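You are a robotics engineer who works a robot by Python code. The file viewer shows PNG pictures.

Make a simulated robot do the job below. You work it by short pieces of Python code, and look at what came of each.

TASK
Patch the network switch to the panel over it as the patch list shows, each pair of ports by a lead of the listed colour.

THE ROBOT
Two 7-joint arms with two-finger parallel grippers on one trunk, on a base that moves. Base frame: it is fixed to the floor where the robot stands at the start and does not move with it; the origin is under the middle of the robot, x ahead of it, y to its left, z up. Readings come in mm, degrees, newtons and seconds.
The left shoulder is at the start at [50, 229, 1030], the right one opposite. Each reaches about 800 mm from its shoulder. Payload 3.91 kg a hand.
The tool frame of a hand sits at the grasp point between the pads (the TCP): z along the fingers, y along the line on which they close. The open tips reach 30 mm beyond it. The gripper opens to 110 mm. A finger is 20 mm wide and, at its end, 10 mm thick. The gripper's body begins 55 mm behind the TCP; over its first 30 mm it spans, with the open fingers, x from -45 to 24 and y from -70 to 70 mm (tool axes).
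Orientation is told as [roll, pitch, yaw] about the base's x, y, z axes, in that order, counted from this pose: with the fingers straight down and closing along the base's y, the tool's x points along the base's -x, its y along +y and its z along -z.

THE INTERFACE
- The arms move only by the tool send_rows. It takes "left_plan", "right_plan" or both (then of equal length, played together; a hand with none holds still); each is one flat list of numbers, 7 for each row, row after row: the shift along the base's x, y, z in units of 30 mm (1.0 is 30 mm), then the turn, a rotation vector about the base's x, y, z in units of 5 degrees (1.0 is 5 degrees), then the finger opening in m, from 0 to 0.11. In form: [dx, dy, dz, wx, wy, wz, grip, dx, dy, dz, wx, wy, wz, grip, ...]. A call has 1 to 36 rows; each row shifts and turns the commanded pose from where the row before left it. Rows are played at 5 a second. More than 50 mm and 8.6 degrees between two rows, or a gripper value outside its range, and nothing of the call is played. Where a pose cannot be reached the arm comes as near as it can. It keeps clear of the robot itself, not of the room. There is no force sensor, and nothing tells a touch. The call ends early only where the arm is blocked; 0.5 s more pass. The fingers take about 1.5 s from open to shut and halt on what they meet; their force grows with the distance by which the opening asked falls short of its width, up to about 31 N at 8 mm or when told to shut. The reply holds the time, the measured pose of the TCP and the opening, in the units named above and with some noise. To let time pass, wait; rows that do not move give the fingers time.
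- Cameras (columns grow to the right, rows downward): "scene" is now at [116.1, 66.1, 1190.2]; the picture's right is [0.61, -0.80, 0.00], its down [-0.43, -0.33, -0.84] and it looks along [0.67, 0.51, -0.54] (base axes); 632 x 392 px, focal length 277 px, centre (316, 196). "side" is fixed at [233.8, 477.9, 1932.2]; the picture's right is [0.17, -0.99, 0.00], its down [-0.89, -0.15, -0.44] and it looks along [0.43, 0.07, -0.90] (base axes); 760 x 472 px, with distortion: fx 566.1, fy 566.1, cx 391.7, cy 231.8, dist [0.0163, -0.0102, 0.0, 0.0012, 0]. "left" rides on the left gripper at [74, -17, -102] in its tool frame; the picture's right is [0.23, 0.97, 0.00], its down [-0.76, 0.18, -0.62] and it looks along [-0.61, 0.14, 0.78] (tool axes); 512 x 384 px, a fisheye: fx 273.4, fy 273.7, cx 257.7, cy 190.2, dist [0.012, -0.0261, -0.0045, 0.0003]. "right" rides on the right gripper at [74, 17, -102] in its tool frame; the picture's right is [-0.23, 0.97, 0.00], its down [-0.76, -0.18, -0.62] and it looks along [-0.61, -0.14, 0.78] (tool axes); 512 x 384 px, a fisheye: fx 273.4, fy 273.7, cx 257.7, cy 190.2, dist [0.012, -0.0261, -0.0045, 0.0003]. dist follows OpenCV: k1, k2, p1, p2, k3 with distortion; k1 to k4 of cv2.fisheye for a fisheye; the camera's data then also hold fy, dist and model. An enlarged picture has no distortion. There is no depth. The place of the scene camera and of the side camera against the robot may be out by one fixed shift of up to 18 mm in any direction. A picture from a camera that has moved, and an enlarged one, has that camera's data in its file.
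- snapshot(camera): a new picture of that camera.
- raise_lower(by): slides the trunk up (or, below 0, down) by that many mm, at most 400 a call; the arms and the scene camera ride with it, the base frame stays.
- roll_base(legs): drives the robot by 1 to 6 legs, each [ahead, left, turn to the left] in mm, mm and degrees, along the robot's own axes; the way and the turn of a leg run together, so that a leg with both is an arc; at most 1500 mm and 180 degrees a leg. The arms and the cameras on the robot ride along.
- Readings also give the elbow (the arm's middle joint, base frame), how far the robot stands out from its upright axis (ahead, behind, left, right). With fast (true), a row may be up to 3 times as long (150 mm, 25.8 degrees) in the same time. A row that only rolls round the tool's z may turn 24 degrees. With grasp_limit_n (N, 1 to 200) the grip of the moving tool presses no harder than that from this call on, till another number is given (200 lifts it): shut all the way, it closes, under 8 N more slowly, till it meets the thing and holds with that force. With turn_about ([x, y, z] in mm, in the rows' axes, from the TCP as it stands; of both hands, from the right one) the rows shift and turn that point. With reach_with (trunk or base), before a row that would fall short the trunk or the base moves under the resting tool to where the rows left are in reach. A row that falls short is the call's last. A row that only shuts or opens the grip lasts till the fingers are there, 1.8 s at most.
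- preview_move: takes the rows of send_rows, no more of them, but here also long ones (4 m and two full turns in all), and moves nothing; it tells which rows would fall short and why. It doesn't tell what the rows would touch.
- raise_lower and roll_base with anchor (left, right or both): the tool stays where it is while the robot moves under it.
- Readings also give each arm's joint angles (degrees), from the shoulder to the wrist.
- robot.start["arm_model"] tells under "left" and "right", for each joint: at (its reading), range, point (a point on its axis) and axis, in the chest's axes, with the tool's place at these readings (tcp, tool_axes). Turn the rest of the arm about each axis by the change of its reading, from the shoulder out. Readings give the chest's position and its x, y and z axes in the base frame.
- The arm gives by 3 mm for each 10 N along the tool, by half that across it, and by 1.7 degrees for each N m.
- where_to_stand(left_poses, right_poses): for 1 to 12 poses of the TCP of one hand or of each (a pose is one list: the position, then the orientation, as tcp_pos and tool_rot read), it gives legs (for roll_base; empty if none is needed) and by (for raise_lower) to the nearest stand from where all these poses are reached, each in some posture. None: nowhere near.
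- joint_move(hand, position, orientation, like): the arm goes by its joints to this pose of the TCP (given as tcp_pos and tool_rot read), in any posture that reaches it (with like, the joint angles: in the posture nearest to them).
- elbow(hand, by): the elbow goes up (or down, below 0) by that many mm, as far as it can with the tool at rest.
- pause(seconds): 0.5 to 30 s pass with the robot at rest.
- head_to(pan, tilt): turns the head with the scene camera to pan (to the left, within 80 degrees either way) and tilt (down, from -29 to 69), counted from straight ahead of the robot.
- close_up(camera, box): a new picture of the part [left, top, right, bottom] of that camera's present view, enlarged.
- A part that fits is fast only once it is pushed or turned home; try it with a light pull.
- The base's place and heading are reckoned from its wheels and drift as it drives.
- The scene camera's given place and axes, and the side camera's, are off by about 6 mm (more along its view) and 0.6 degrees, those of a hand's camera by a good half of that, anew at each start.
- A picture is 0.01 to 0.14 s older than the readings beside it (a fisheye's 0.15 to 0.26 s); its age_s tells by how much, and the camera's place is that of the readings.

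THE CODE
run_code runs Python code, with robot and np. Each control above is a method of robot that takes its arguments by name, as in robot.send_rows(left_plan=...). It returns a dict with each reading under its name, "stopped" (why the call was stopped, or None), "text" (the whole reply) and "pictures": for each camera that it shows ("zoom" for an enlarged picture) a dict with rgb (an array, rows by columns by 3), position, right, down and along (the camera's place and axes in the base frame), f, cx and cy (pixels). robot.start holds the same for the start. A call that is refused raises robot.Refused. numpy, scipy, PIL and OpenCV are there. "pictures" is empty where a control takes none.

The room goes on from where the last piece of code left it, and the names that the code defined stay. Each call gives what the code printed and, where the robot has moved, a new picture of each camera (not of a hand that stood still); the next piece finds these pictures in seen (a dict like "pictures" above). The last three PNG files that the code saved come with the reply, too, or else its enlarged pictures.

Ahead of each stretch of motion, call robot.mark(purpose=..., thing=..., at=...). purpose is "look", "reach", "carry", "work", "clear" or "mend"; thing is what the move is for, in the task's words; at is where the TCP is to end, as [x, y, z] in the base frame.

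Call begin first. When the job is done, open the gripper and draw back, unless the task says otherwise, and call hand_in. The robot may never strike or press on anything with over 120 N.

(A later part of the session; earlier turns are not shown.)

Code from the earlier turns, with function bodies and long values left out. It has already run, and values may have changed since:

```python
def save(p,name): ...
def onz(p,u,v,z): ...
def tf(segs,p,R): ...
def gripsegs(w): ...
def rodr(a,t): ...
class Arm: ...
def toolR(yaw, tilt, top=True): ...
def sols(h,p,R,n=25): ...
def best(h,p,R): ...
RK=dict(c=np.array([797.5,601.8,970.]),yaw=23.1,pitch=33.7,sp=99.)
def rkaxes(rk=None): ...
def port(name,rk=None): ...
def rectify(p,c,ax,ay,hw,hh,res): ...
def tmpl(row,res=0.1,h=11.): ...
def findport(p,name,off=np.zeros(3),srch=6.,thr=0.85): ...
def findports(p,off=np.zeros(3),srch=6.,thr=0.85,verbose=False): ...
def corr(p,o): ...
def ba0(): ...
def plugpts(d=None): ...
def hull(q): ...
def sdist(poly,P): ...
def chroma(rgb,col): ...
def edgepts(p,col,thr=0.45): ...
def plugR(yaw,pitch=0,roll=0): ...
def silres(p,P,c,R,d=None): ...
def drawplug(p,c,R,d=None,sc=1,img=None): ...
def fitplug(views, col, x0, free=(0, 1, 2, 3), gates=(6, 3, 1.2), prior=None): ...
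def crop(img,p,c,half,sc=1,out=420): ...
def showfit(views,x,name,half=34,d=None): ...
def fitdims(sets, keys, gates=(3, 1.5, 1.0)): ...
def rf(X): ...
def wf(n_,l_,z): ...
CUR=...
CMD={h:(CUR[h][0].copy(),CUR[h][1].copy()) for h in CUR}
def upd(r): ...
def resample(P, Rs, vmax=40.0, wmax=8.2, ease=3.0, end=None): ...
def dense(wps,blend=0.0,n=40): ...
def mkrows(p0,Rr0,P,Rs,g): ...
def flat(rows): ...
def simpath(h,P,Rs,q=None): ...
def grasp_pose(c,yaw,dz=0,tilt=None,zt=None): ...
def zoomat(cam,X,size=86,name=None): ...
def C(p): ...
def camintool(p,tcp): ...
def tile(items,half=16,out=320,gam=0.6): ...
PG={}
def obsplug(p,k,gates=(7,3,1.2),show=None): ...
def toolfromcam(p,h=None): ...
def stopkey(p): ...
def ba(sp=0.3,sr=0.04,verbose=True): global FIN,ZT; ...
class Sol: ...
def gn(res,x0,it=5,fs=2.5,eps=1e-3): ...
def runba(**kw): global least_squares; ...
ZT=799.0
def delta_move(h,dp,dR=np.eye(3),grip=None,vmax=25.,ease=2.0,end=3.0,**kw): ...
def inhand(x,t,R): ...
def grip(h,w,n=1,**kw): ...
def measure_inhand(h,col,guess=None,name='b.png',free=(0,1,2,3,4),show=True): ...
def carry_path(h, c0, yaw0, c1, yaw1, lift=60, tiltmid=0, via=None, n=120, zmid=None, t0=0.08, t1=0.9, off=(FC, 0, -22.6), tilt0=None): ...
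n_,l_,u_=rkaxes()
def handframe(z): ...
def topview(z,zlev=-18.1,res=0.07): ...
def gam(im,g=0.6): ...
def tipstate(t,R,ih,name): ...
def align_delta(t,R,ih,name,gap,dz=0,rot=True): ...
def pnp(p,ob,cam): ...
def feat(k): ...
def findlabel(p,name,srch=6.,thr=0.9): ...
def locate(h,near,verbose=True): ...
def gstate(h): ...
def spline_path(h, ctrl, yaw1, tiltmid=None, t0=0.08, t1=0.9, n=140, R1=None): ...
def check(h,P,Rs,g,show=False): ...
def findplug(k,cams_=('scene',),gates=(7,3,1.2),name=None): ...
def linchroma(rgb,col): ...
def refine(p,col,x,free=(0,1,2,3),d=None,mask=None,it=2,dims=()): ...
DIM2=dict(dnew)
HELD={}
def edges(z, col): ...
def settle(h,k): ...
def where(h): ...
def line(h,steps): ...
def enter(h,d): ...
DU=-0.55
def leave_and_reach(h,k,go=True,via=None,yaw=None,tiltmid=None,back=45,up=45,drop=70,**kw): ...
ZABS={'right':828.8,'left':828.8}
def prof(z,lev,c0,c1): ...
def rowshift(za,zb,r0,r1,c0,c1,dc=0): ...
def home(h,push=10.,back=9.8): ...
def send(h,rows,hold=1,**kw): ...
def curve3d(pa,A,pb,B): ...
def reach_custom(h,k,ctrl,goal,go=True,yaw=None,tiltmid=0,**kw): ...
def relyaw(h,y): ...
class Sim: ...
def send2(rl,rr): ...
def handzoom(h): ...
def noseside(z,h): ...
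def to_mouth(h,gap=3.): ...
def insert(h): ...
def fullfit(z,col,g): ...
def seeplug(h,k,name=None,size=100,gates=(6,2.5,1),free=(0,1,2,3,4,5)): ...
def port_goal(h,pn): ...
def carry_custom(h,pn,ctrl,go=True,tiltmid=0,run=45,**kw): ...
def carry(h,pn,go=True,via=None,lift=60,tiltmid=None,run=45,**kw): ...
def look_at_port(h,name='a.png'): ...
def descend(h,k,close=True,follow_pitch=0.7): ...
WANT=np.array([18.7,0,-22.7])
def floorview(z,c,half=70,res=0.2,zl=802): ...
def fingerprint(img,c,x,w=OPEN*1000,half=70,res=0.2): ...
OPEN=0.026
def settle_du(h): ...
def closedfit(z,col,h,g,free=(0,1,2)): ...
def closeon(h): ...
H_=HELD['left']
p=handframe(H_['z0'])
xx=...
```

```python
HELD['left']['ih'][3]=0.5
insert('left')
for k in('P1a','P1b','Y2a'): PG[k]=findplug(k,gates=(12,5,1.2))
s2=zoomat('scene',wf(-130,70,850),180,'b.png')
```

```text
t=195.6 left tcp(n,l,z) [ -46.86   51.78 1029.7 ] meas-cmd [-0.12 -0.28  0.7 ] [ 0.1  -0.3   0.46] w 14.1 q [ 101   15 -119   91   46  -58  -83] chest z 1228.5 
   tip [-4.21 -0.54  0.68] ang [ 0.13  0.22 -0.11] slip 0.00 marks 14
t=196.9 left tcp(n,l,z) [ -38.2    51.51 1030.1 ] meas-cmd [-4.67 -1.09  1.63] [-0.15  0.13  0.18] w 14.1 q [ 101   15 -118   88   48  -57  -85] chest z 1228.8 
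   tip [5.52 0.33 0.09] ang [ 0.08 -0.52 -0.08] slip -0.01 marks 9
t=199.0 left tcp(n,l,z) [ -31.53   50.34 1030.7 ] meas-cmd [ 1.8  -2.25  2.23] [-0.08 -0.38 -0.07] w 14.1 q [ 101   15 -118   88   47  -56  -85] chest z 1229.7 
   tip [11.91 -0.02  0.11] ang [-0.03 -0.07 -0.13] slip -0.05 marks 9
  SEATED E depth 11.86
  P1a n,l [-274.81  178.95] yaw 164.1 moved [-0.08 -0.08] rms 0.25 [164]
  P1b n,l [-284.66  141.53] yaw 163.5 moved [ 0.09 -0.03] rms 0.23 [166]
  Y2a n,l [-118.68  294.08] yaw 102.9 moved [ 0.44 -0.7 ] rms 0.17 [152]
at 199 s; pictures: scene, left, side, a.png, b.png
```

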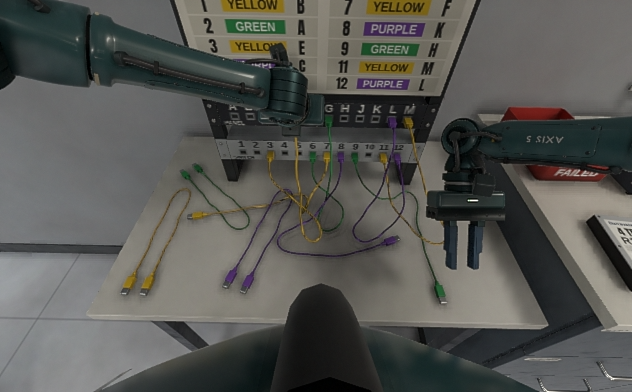

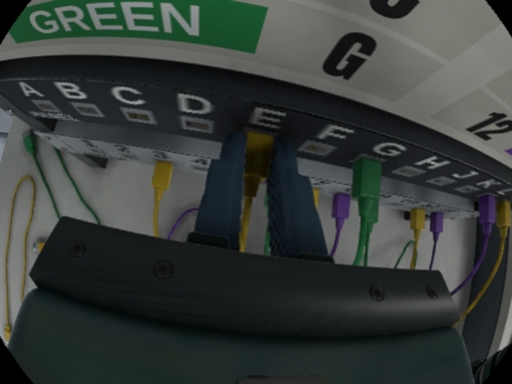

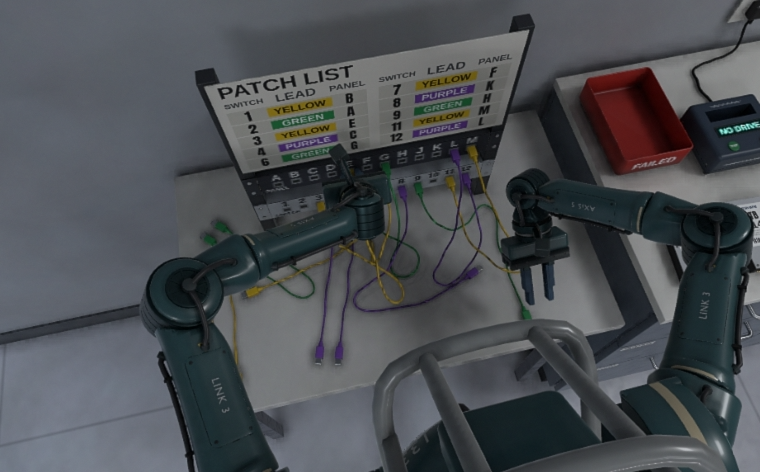

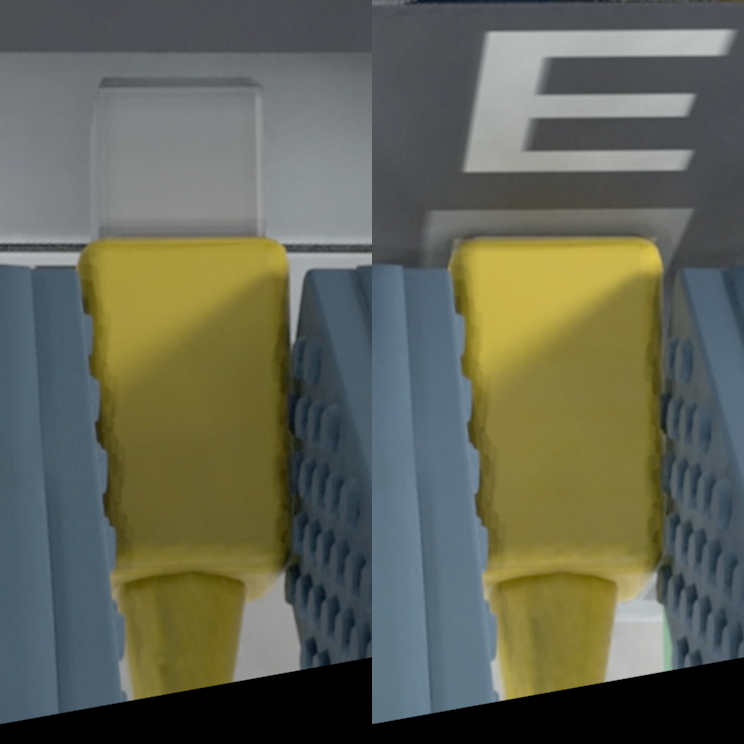

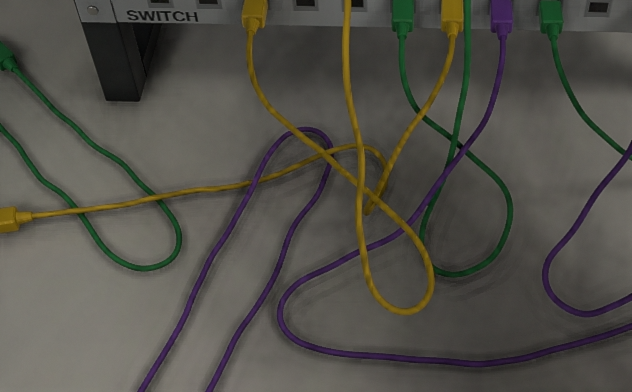

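```python
def seeplug(h,k,name=None,size=100,gates=(6,2.5,1),free=(0,1,2,3,4,5)):
    z=zoomat(h,PG[k][:3]+plugR(PG[k][3])[:,0]*2,size); t,R=toolfromcam(z); g=PG[k].copy(); g[4:]=0
    x,rms,n=fitplug([C(z)],k[0],g,free=(0,1,3),gates=gates[:2]); x,rms,n=fitplug([C(z)],k[0],x,free=(0,1,2,3),gates=gates[2:])
    x0=x; x,rms,n=refine(C(z),k[0],x,d=DIM2,free=free,it=3)
    if rms>0.06:
        for ro in(-7,7):
            o=refine(C(z),k[0],x0+[0,0,0,0,-2,ro],d=DIM2,free=free,it=4)
            if o[1]<rms: x,rms,n=o
    ih=inhand(x,t,R); print('  see',k,'z %.2f'%x[2],'tool z cam/meas/cmd %.1f %.1f %.1f'%(t[2],CUR[h][0][2],CMD[h][0][2]),'in hand',ih,'rms %.2f'%rms,n)
    if name: showfit([C(z)],x,name,half=26,d=DIM2)
    return x,ih,t,R,z,rms,n
if leave_and_reach('left','P1a',via=wf(-190,160,1010),drop=100):
    if descend('left','P1a'):
        carry('left','4',go=False,via=wf(-200,185,925),lift=80,run=55,t0=0.08,t1=0.8)
```

```text
rows 27 end q [  74   19 -109   64  108 -101   29] err 0.0 margin 11 step 8 every row is in reach
t=199.6 left tcp(n,l,z) [ -32.91   54.28 1029.5 ] meas-cmd [0.41 1.69 1.03] [-0.08 -0.38 -0.07] w 25.9 q [ 101   15 -118   88   47  -56  -85] chest z 1228.2 
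t=205.3 left tcp(n,l,z) [-256.89  174.42  861.  ] meas-cmd [0.31 0.49 0.8 ] [0.12 0.22 0.33] w 25.9 q [  77   18 -114   65  113  -98   28] chest z 1227.8 
  see P1a z 801.64 tool z cam/meas/cmd 860.4 861.0 860.2 in hand [ 17.5   -0.18 -58.8   -0.72  -1.26  -0.27] rms 0.05 187
  dz by sight -36.1, by command -31.4
t=206.6 left tcp(n,l,z) [-256.6   174.08  828.8 ] meas-cmd [-0.43  0.36  0.94] [-0.23  0.06  0.25] w 25.9 q [  73   16 -115   58  111  -97   24] chest z 1227.8 
  see P1a z 804.57 tool z cam/meas/cmd 828.9 828.8 827.9 in hand [ 19.11  -0.15 -24.3    0.07  -1.59  -1.4 ] rms 0.05 187
t=207.4 left tcp(n,l,z) [-256.64  173.99  828.8 ] meas-cmd [-0.47  0.27  0.94] [-0.23  0.06  0.25] w 13.9 q [  73   16 -115   58  111  -97   24] chest z 1227.8 
  edges open [30.27  0.34 14.54] closed [31.    0.32 14.62] sank 1.66/1.94 closed fit -23.14 -> u -22.89 pitch -1.6
  rows 28 end q [  79   23 -105   90   29  -62  -90] err 0.0 margin 12 step 7 every row is in reach
[[-274, 179, 812], [-272, 179, 831], [-269, 179, 847], [-266, 179, 858], [-262, 179, 868], [-257, 178, 876], [-252, 178, 883], [-246, 177, 890], [-240, 176, 895], [-233, 174, 899], [-225, 172, 903], [-217, 169, 906], [-209, 166, 909], [-200, 162, 911], [-191, 157, 913], [-181, 152, 914], [-172, 147, 915], [-163, 141, 916], [-154, 134, 916], [-144, 128, 916], [-134, 122, 916], [-124, 115, 916], [-113, 109, 915], [-100, 101, 915], [-75, 91, 913], [-56, 86, 911], [-45, 85, 910], [-41, 85, 910]]
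at 207 s; pictures: scene, left, side, a.png
```

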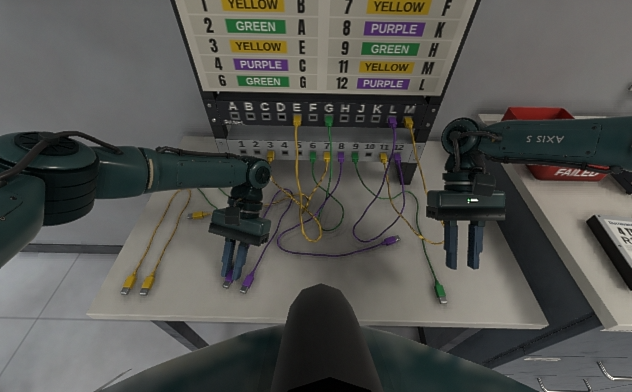

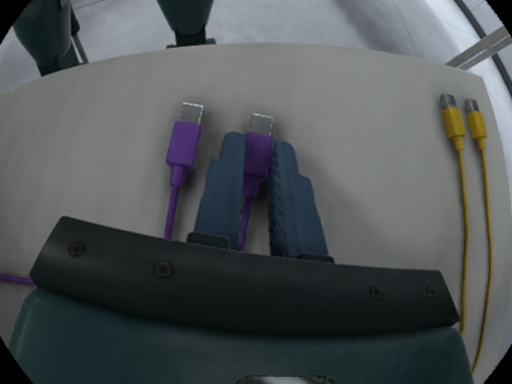

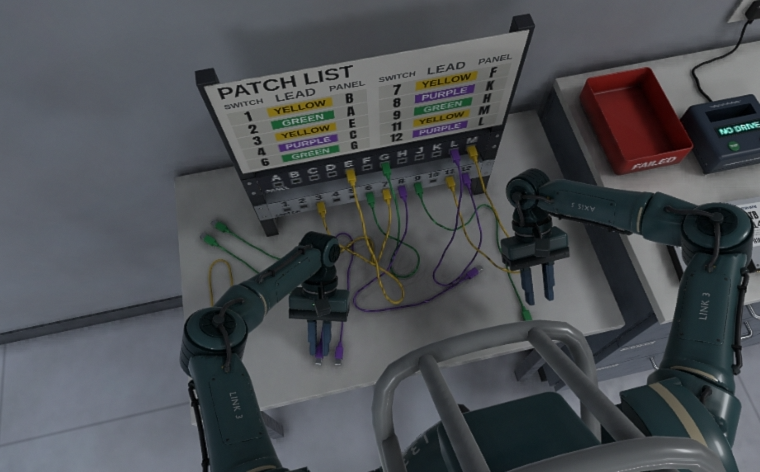

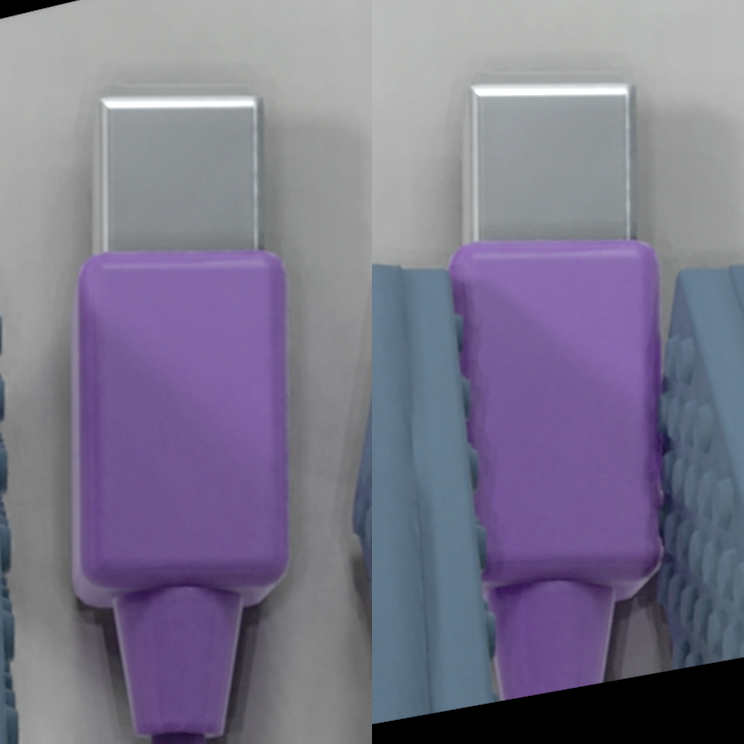

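```python
HELD['left']['ih0'][4]=-1.0
carry('left','4',via=wf(-200,185,925),lift=80,run=55,t0=0.08,t1=0.8)
```

```text
rows 28 end q [  79   23 -105   90   30  -62  -90] err 0.0 margin 12 step 7 every row is in reach
t=213.5 left tcp(n,l,z) [-60.36  84.53 933.  ] meas-cmd [-0.95 -0.47  1.13] [-0.1   0.07  0.11] w 13.9 q [  93   17 -125   90   37  -54  -76] chest z 1226.5 
  marks #1 #2 #3 #4 #5 #6 #9 1 2 4 5 rms 0.06 corr [ 0.24 -1.02  0.81  0.07  0.09 -0.  ] tip sd [0.03 0.02 0.04]
  edges [30.85  0.4  14.41] nose side 0.40 ih [ 19.17   0.3  -22.89   0.96  -1.     0.  ] tip [-16.32  -0.69   1.76] [ 0.88  0.1  -0.16] true-cmd [-0.41 -1.27  0.98]
at 214 s; pictures: scene, left, side, a.png
```

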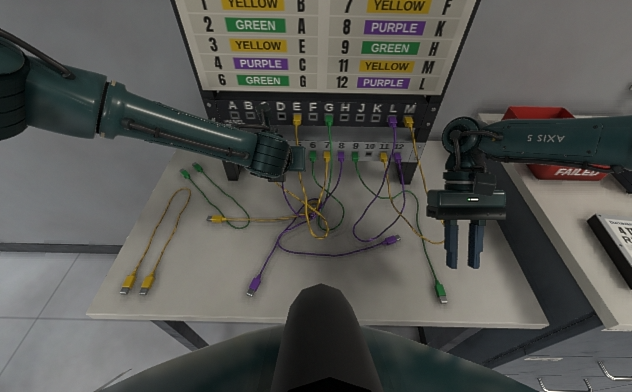

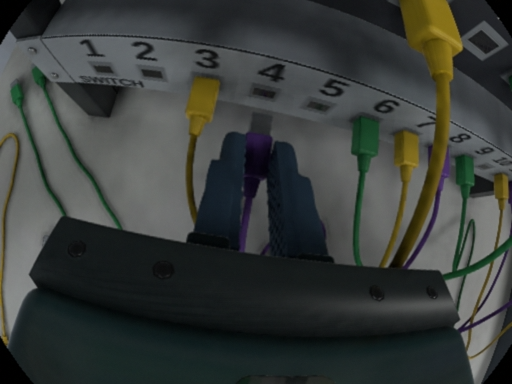

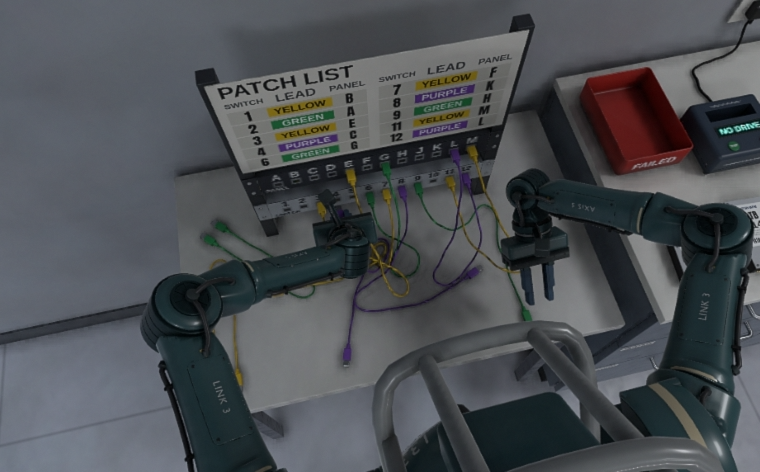

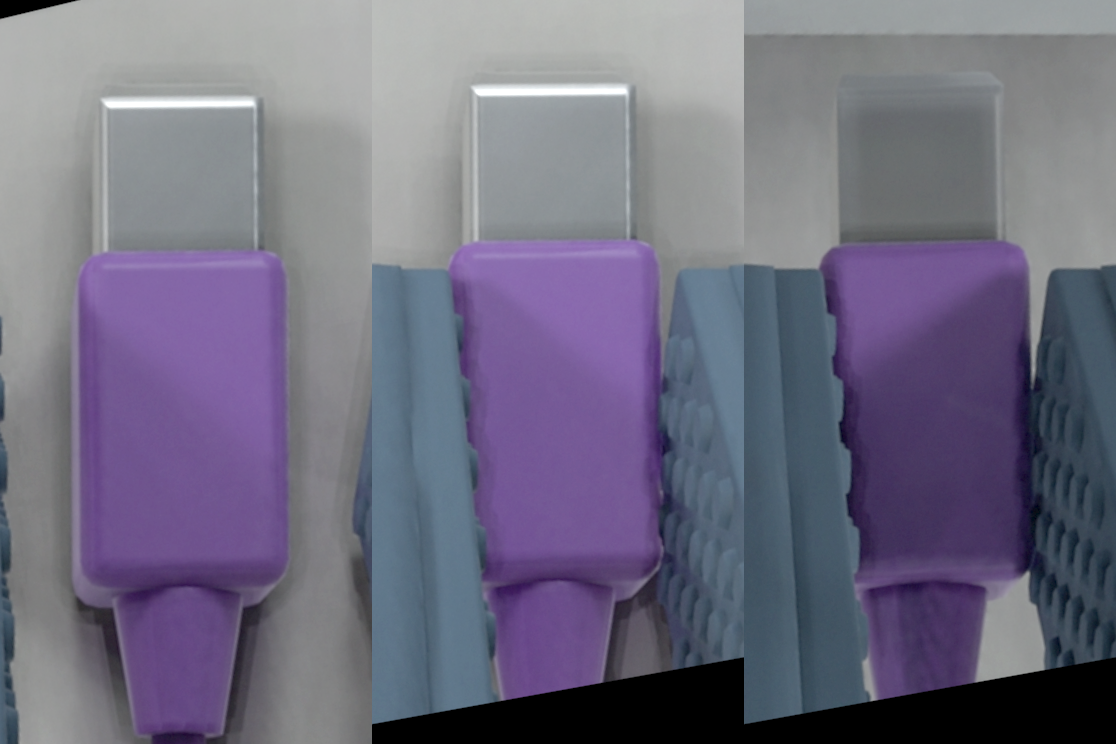

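```python
insert('left')
s2=zoomat('scene',wf(-150,170,805),190,'b.png'); s3=zoomat('side',wf(-150,100,805),200,'c.png')
```

```text
t=214.8 left tcp(n,l,z) [-45.09  86.05 932.6 ] meas-cmd [0.96 0.27 1.67] [-0.24 -0.21  0.41] w 13.9 q [  93   17 -125   86   38  -51  -78] chest z 1226.5 
   tip [-3.48  0.35  1.13] ang [ 0.38  0.15 -0.13] slip 0.01 marks 9
t=216.1 left tcp(n,l,z) [-36.24  85.16 930.3 ] meas-cmd [-2.67 -0.27  0.35] [-0.25  0.    0.38] w 13.9 q [  92   16 -124   83   39  -49  -80] chest z 1225.7 
   tip [ 5.27 -0.2  -0.46] ang [ 0.32 -0.01 -0.11] slip 0.00 marks 9
t=218.2 left tcp(n,l,z) [-30.82  85.17 930.3 ] meas-cmd [ 2.55 -0.26  0.35] [-0.01 -0.22  0.03] w 13.9 q [  92   16 -124   82   39  -49  -80] chest z 1227.4 
   tip [12.   -0.29 -0.42] ang [0.03 0.07 0.15] slip -0.05 marks 8
  SEATED 4 depth 11.95
at 218 s; pictures: scene, left, side, a.png, b.png, c.png
```

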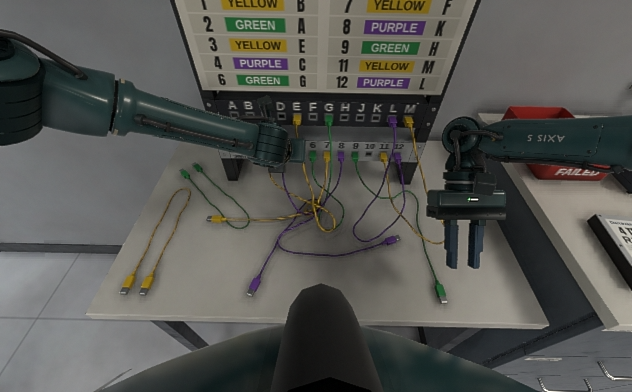

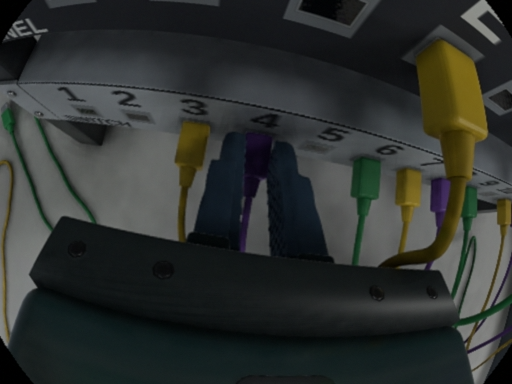

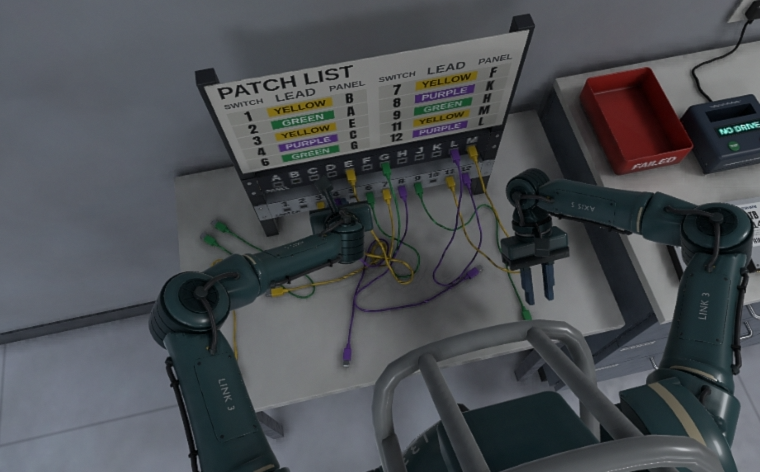

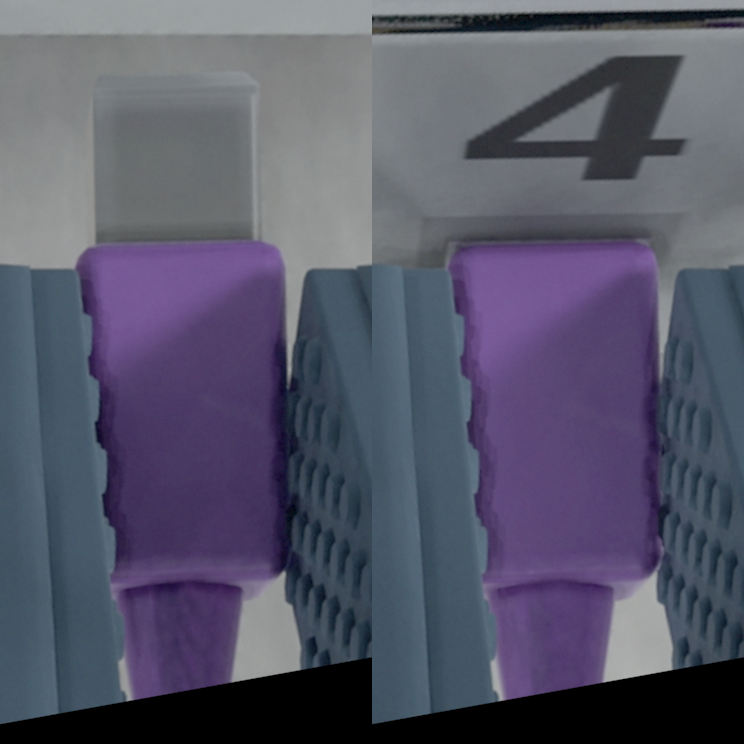

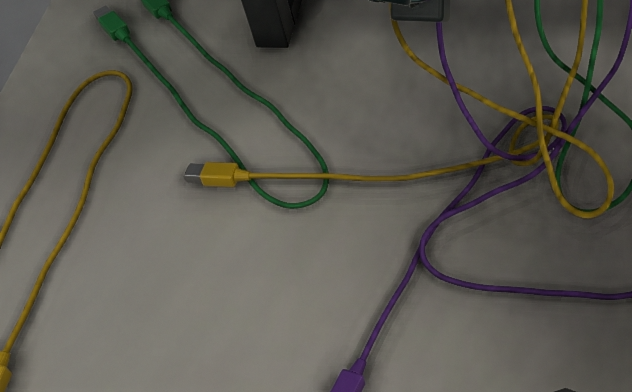

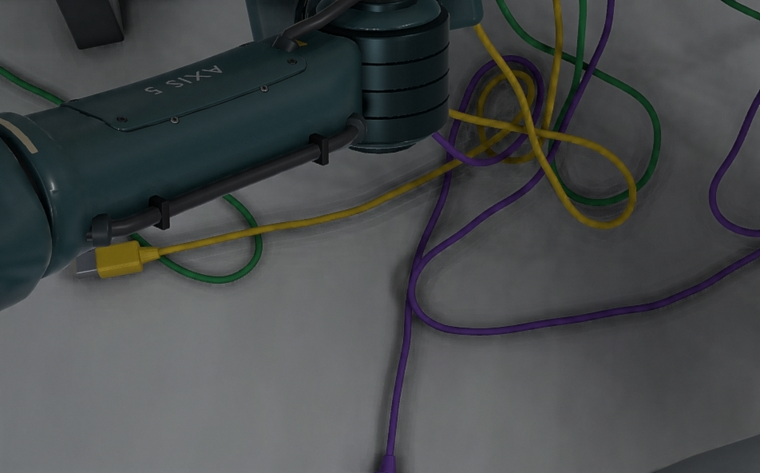

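```python
X=onz(C(s2),218,175,808); PG['Y2a']=np.array([X[0],X[1],ZT+6,RK['yaw']+92,0,0]); PG['Y2a']=findplug('Y2a',gates=(9,4,1.2))
z=zoomat('scene',PG['Y2a'][:3],105); c=PG['Y2a'][:3]; im=floorview(z,c,half=50,res=0.125); fingerprint(im,c,PG['Y2a'],half=50,res=0.125); save(im,'b.png')
zs=zoomat('side',PG['Y2a'][:3],126); im=floorview(zs,c,half=50,res=0.125); fingerprint(im,c,PG['Y2a'],half=50,res=0.125); save(im,'c.png')
print(refine(C(z),'Y',PG['Y2a'],d=DIM2,free=(0,1,3,4),it=3))
for k in('G1a','G1b','P1b'): PG[k]=findplug(k,gates=(12,5,1.2))
```

```text
Y2a n,l [-129.58  243.78] yaw 88.4 moved [2.71 1.26] rms 0.27 [149]
(array([591.95, 779.55, 805.  , 108.6 ,  -3.78,   0.  ]), 0.20029540883651764, 187)
  G1a n,l [ 20.6  370.41] yaw 45.8 moved [0.06 0.01] rms 0.25 [100]
  G1b n,l [ 47.63 343.49] yaw 46.9 moved [0.05 0.04] rms 0.28 [100]
  P1b n,l [-283.21  138.92] yaw 138.9 moved [ 2.35 -1.85] rms 0.53 [33]
at 218 s; pictures: b.png, c.png
```

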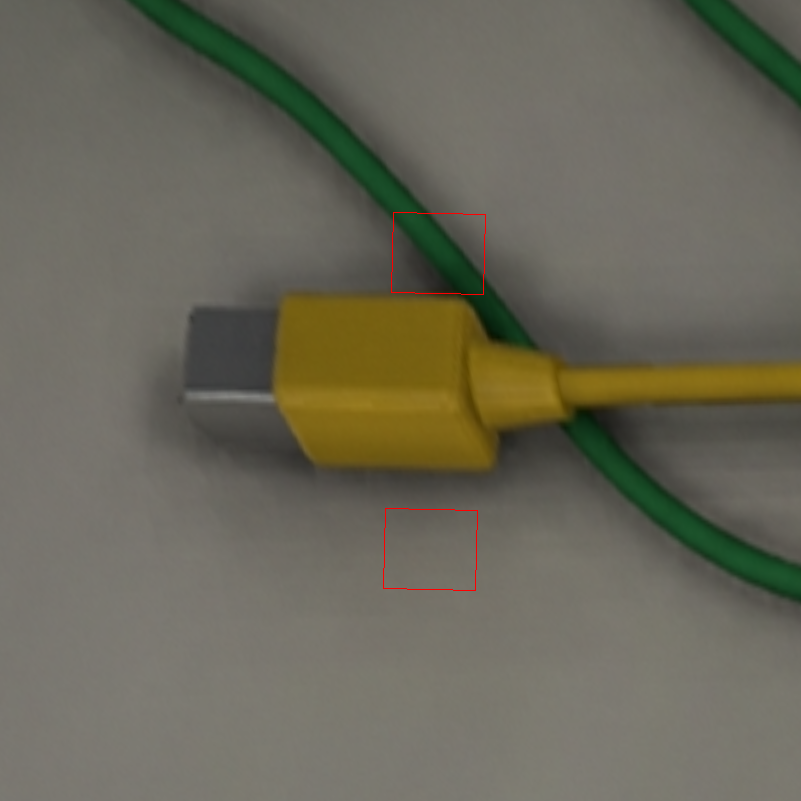

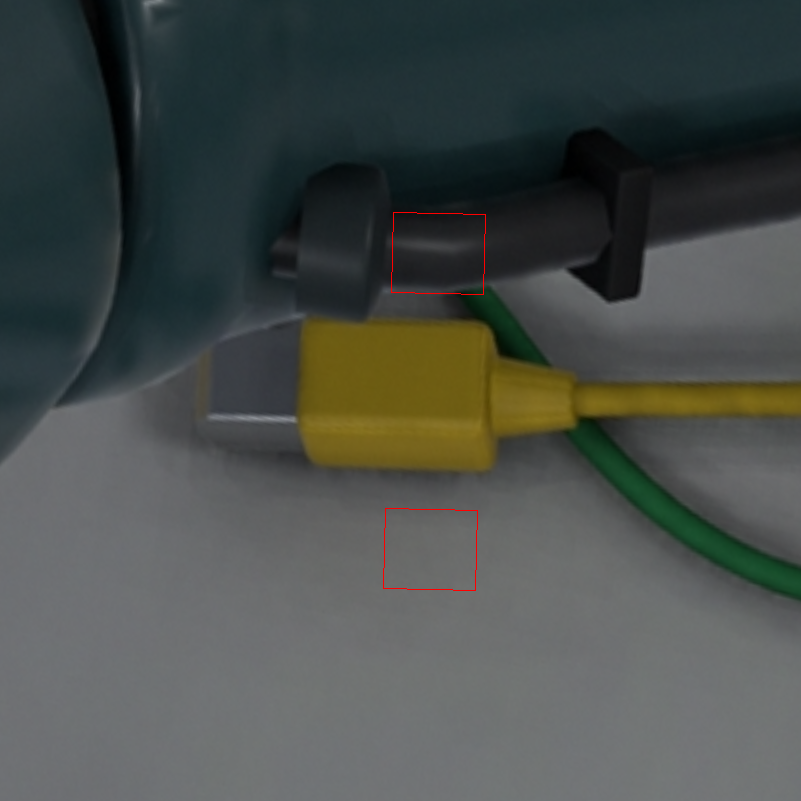

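```python
OPEN0=OPEN
x=PG['Y2a']; f=plugR(x[3])[:,0]; g=np.r_[x[:2],ZT+6.6]; c0,_=gstate('left')
ctrl=[c0-n_*50+u_*40,wf(-130,190,945),g+f*14+u_*85]
P,Rs=resample(*spline_path('left',[*ctrl,g+f*7+u_*30],relyaw('left',x[3]),-12,t0=0.2,t1=0.92),end=5)
gr=np.where(np.arange(len(P))<5,OPEN,0.020)
rows,ok=check('left',P,Rs,gr,show=True)
if ok:
    robot.mark(purpose="clear",thing=HELD['left']['what'],at=[float(v) for v in P[4]]); grip('left',OPEN)
    robot.mark(purpose="reach",thing="yellow lead",at=[float(v) for v in grasp_pose(x[:3],x[3])[0]]); send('left',rows,hold=2)
    x,ih,t,R,z,rms,n=seeplug('left','Y2a','a.png'); save(z,'b.png')
```

```text
rows 18 end q [  72   15 -106   63   55 -100  -36] err 0.0 margin 12 step 9 every row is in reach
[[-20, 85, 912], [-36, 88, 923], [-61, 102, 936], [-77, 118, 940], [-89, 132, 941], [-98, 147, 940], [-106, 163, 937], [-113, 179, 933], [-118, 195, 927], [-123, 210, 919], [-125, 223, 910], [-127, 233, 900], [-128, 242, 889], [-129, 248, 876], [-129, 250, 865], [-129, 252, 851], [-129, 251, 839], [-129, 251, 836]]
t=218.8 left tcp(n,l,z) [-32.84  85.26 931.6 ] meas-cmd [ 0.53 -0.17  1.65] [-0.07 -0.25 -0.05] w 25.9 q [  92   16 -124   83   39  -49  -80] chest z 1227.7 
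t=222.9 left tcp(n,l,z) [-129.47  231.21  859.4 ] meas-cmd [ 0.43 -1.28  1.2 ] [ 0.03 -0.07  0.07] w 19.8 q [  78   11 -120   62   68  -93  -32] chest z 1232.0 
  see Y2a z 806.05 tool z cam/meas/cmd 858.7 859.4 858.2 in hand [ 11.35   0.83 -52.68  -0.89  -1.26   4.5 ] rms 0.02 112
at 223 s; pictures: scene, left, side, a.png, b.png
```

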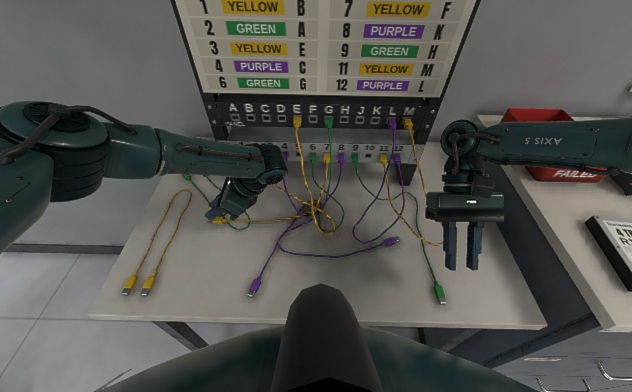

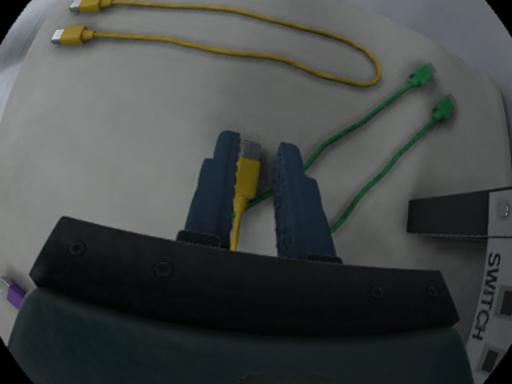

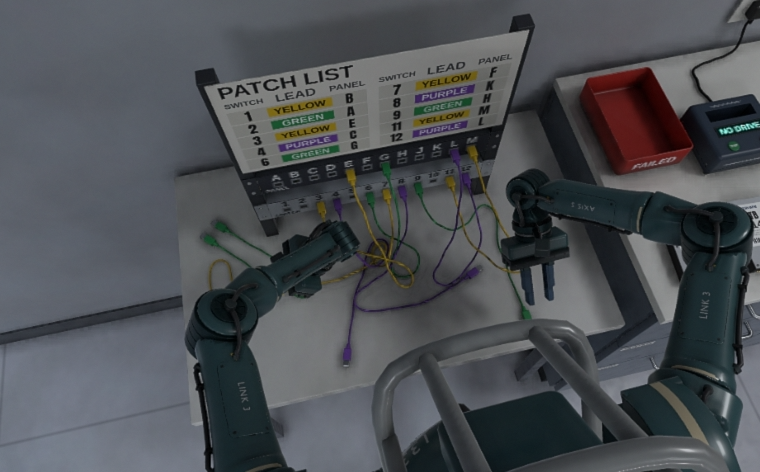

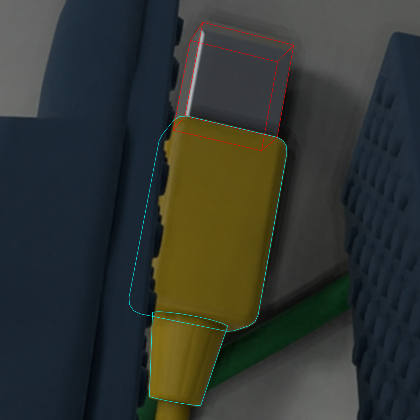

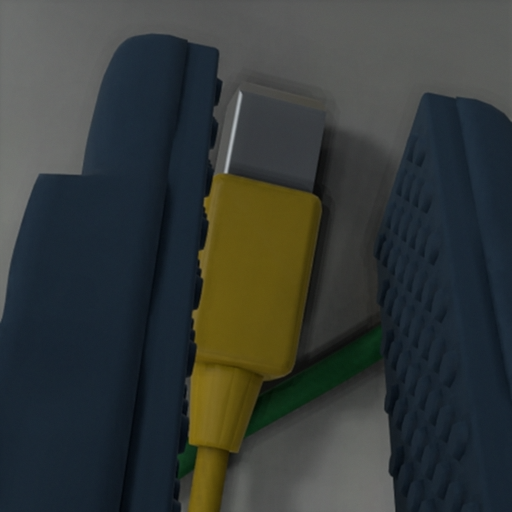

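```python
h='left'; W0=WANT.copy(); WANT=np.array([18.1,-0.6,-23.8]); ZABS['left']=830.3
ok=descend('left','Y2a',close=False); WANT=W0; ZABS['left']=828.8
H_=HELD['left']; save(H_['z0'],'b.png')
```

```text
see Y2a z 806.09 tool z cam/meas/cmd 858.7 859.4 858.2 in hand [ 11.33   0.82 -52.63  -0.93  -1.44   4.31] rms 0.02 112
  dz by sight -28.8, by command -27.9
t=224.3 left tcp(n,l,z) [-132.01  225.66  831.6 ] meas-cmd [-0.34 -0.4   1.49] [-0.14 -0.08  0.27] w 19.8 q [  75    9 -121   58   66  -91  -33] chest z 1232.0 
  see Y2a z 805.21 tool z cam/meas/cmd 829.9 831.6 830.1 in hand [ 17.61  -0.13 -24.7   -0.03  -0.67   5.92] rms 0.03 175
  not closing
at 224 s; pictures: scene, left, side, a.png, b.png
```

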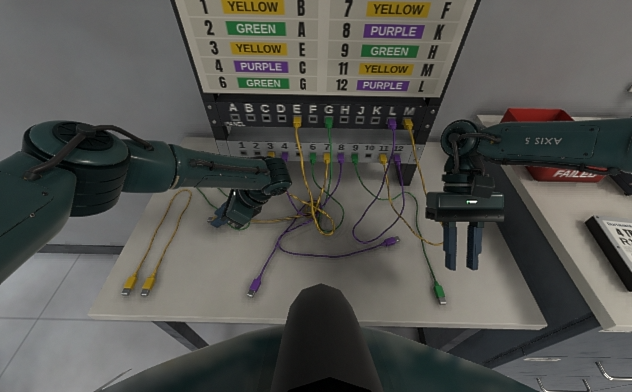

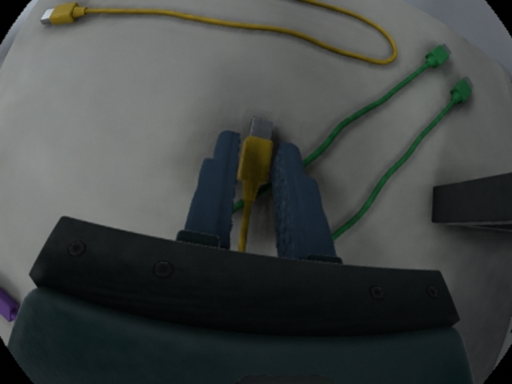

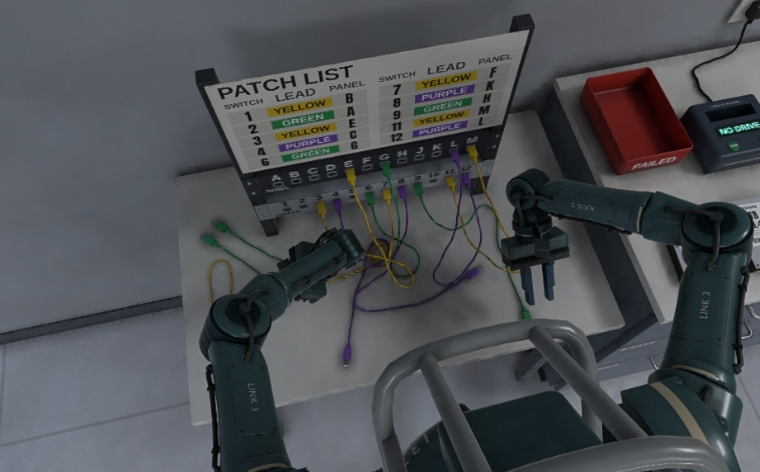

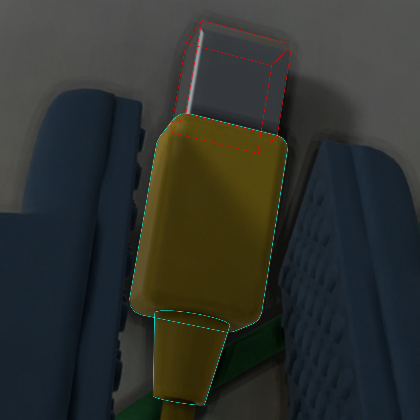

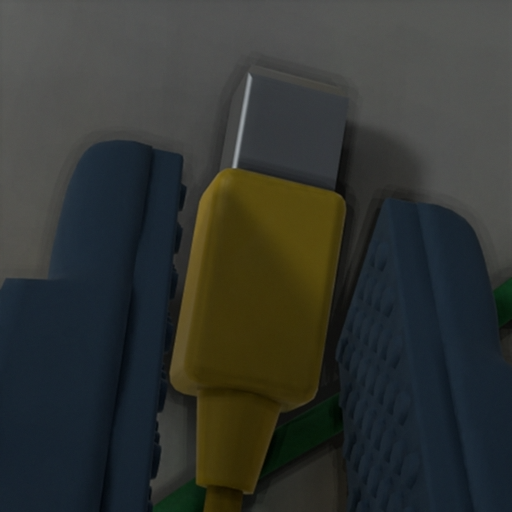

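```python
print(closeon('left')); H_=HELD['left']
for g in([18,0,-23.5,0,-4,0],[18,0,-23.5,0,0,0]): print(closedfit(H_['z1'],'Y','left',g,free=(0,1,2,4)))
print(settle_du('left'))
carry('left','F',go=False,tiltmid=-10,lift=110,via=wf(-170,130,1025),run=50)
```

```text
t=224.9 left tcp(n,l,z) [-131.93  225.84  831.7 ] meas-cmd [-0.26 -0.22  1.59] [-0.04 -0.05  0.27] w 14.0 q [  75    9 -121   58   66  -91  -33] chest z 1232.0 
  edges open [28.63  0.15 14.79] closed [28.98  0.68 14.45] sank -0.28/0.91 closed fit -23.20 -> u -23.80 pitch -0.3
True
(array([ 17.65,   0.3 , -24.  ,   0.  ,  -4.29,   0.  ]), 0.07793370653997579, 86)
(array([ 17.66,   0.29, -24.01,   0.  ,  -4.38,   0.  ]), 0.07839277309191471, 85)
(np.float64(0.09506852100889183), np.float64(0.2842084442372286), np.float64(0.1712129785326608))
  rows 18 end q [  91   14 -103   88   45  -69  -92] err 0.0 margin 15 step 11 every row is in reach
[[-131, 244, 814], [-131, 243, 832], [-133, 239, 863], [-135, 228, 897], [-138, 214, 926], [-141, 196, 950], [-143, 175, 969], [-143, 152, 985], [-140, 128, 997], [-133, 104, 1005], [-124, 82, 1010], [-112, 62, 1013], [-98, 45, 1014], [-83, 32, 1014], [-70, 24, 1013], [-54, 19, 1012], [-43, 17, 1011], [-39, 17, 1011]]
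at 225 s; pictures: scene, left, side, a.png
```

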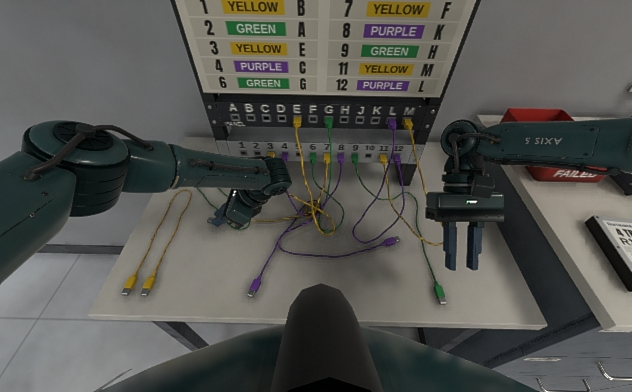

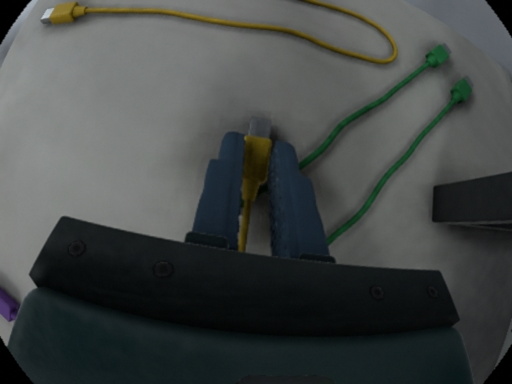

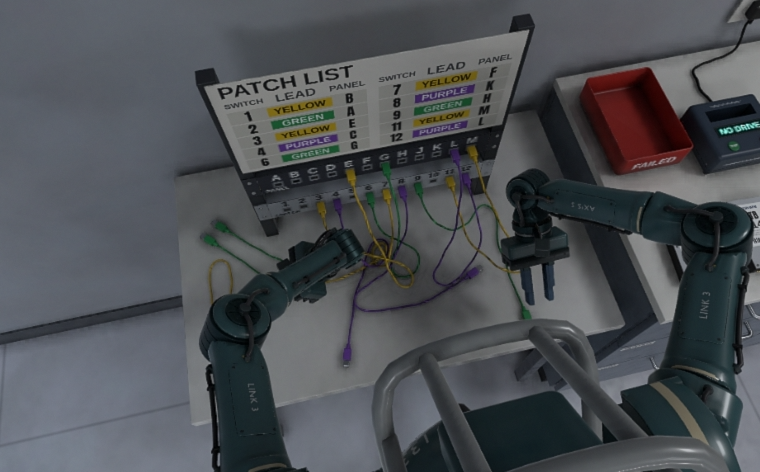

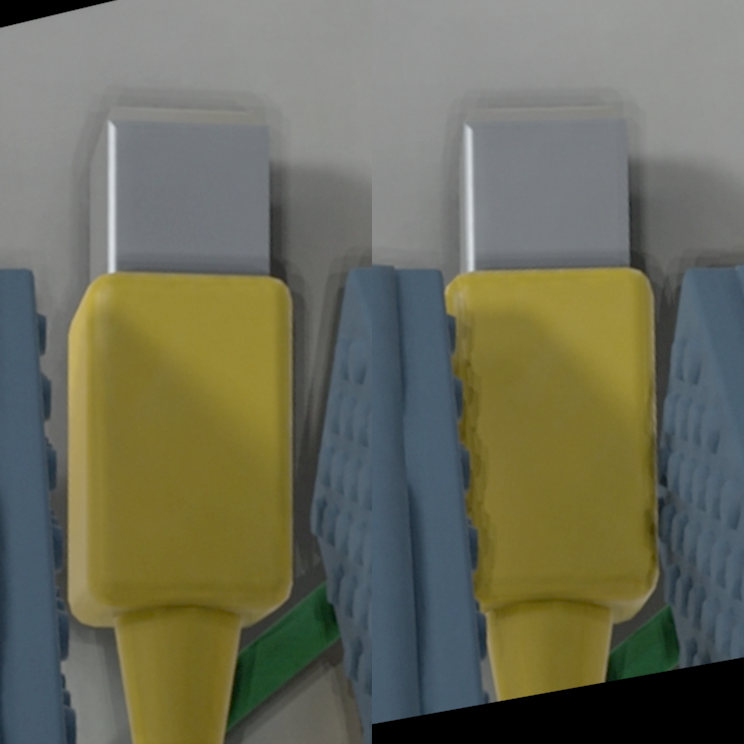

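```python
H_['ih0'][4]=-2.8; H_['du']=-24.1-H_['ih0'][2]-DU
carry('left','F',tiltmid=-10,lift=110,via=wf(-180,120,1030),run=60)
print(closedfit(H_['z2'],'Y','left',H_['ih'],free=(0,1,2,4)))
```

```text
rows 18 end q [  91   14 -104   89   42  -69  -90] err 0.0 margin 15 step 11 every row is in reach
t=228.8 left tcp(n,l,z) [ -58.8    16.01 1033.5 ] meas-cmd [-0.14 -0.99  0.97] [-0.25 -0.1  -0.02] w 14.0 q [ 101   11 -117   90   49  -62  -82] chest z 1228.3 
  marks #10 #A #B #C #D #E #F #G #H #J #K #L 10 C D rms 0.04 corr [-0.16  0.69 -2.27  0.21  0.03  0.08] tip sd [0.02 0.02 0.02]
  edges [28.89  0.46 13.67] nose side 0.00 ih [ 17.65   0.3  -24.1    0.    -2.8    0.  ] tip [-18.76   0.58   2.02] [-0.11  0.21 -0.24] true-cmd [-2.88  0.47  1.16]
(array([ 16.89,   1.06, -21.52,   0.  ,   2.8 ,   0.  ]), 0.11648984901084686, 96)
at 229 s; pictures: scene, left, side, a.png
```

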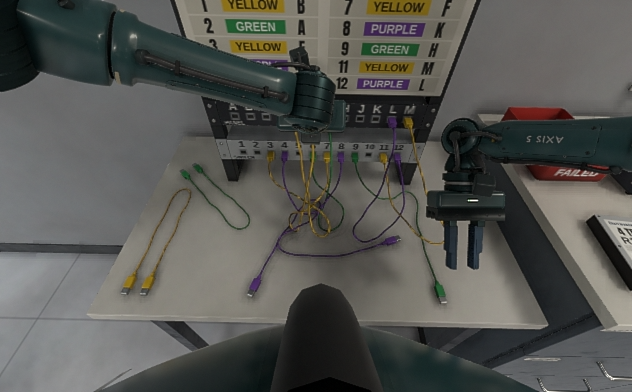

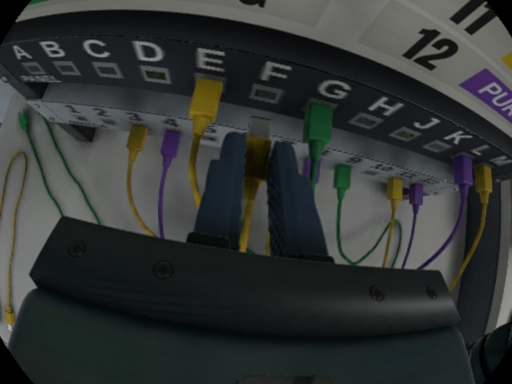

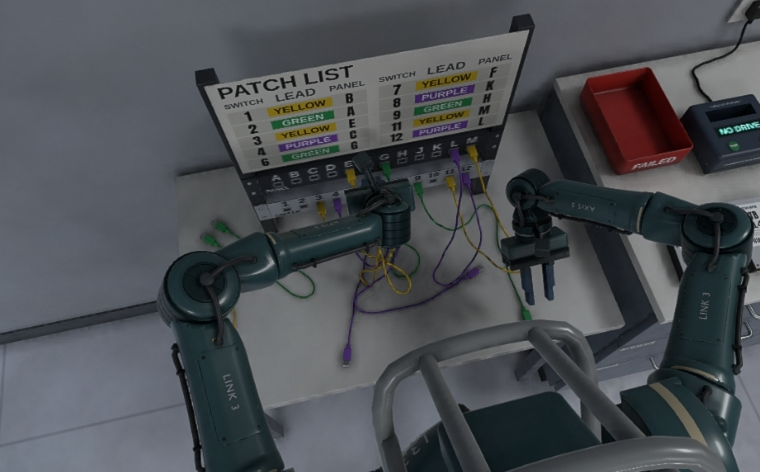

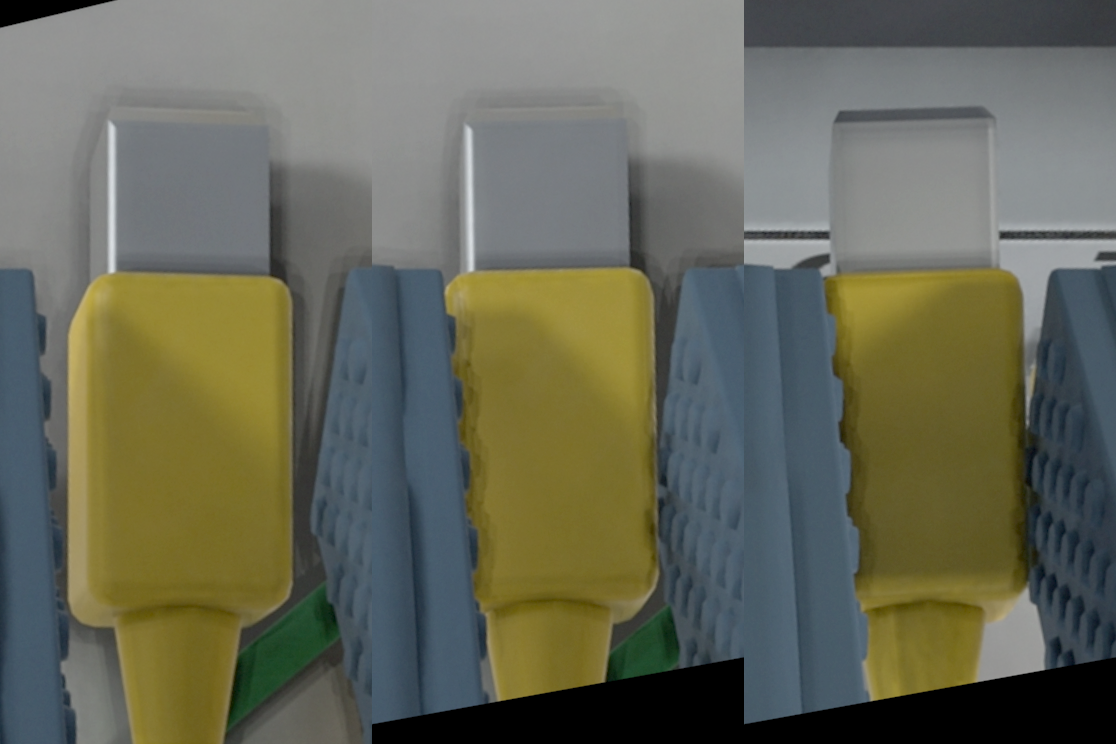

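```python
H_['ih'][2]=-24.25; H_['ih'][3]=1.6; H_['ih'][4]=-2.2
insert('left')
s2=zoomat('scene',wf(-150,200,805),230,'b.png')
for k in('G1a','G1b','Y1a','Y1b'): PG[k]=findplug(k,gates=(12,5,1.2))
```

```text
t=230.0 left tcp(n,l,z) [ -45.     17.39 1032.7 ] meas-cmd [-0.24  0.47  0.88] [ 0.02 -0.32  0.08] w 14.0 q [ 101   10 -116   86   50  -59  -86] chest z 1228.3 
   tip [-3.52 -0.27  0.51] ang [0.3  0.11 0.15] slip -0.03 marks 11
t=231.5 left tcp(n,l,z) [ -35.44   18.48 1033.3 ] meas-cmd [-3.19  1.29  1.84] [-0.06  0.07  0.26] w 13.9 q [ 100   10 -116   83   52  -58  -88] chest z 1228.3 
   tip [5.81 0.13 0.61] ang [ 0.28 -0.36  0.15] slip -0.04 marks 10
t=233.5 left tcp(n,l,z) [ -30.64   17.77 1033.  ] meas-cmd [1.41 0.58 1.54] [ 0.16 -0.48  0.36] w 13.9 q [ 100    9 -116   82   51  -58  -88] chest z 1228.7 
   tip [11.77  0.11  0.66] ang [0.37 0.2  0.22] slip -0.08 marks 10
  SEATED F depth 11.69
  G1a n,l [ 20.53 370.41] yaw 46.1 moved [-0.07 -0.04] rms 0.31 [100]
  G1b n,l [ 47.7  343.58] yaw 46.9 moved [0.03 0.11] rms 0.21 [97]
  Y1a n,l [-292.39  380.66] yaw 179.2 moved [0.01 0.03] rms 0.19 [180]
  Y1b n,l [-292.84  342.67] yaw 179.2 moved [0.05 0.07] rms 0.22 [180]
at 234 s; pictures: scene, left, side, a.png, b.png
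```

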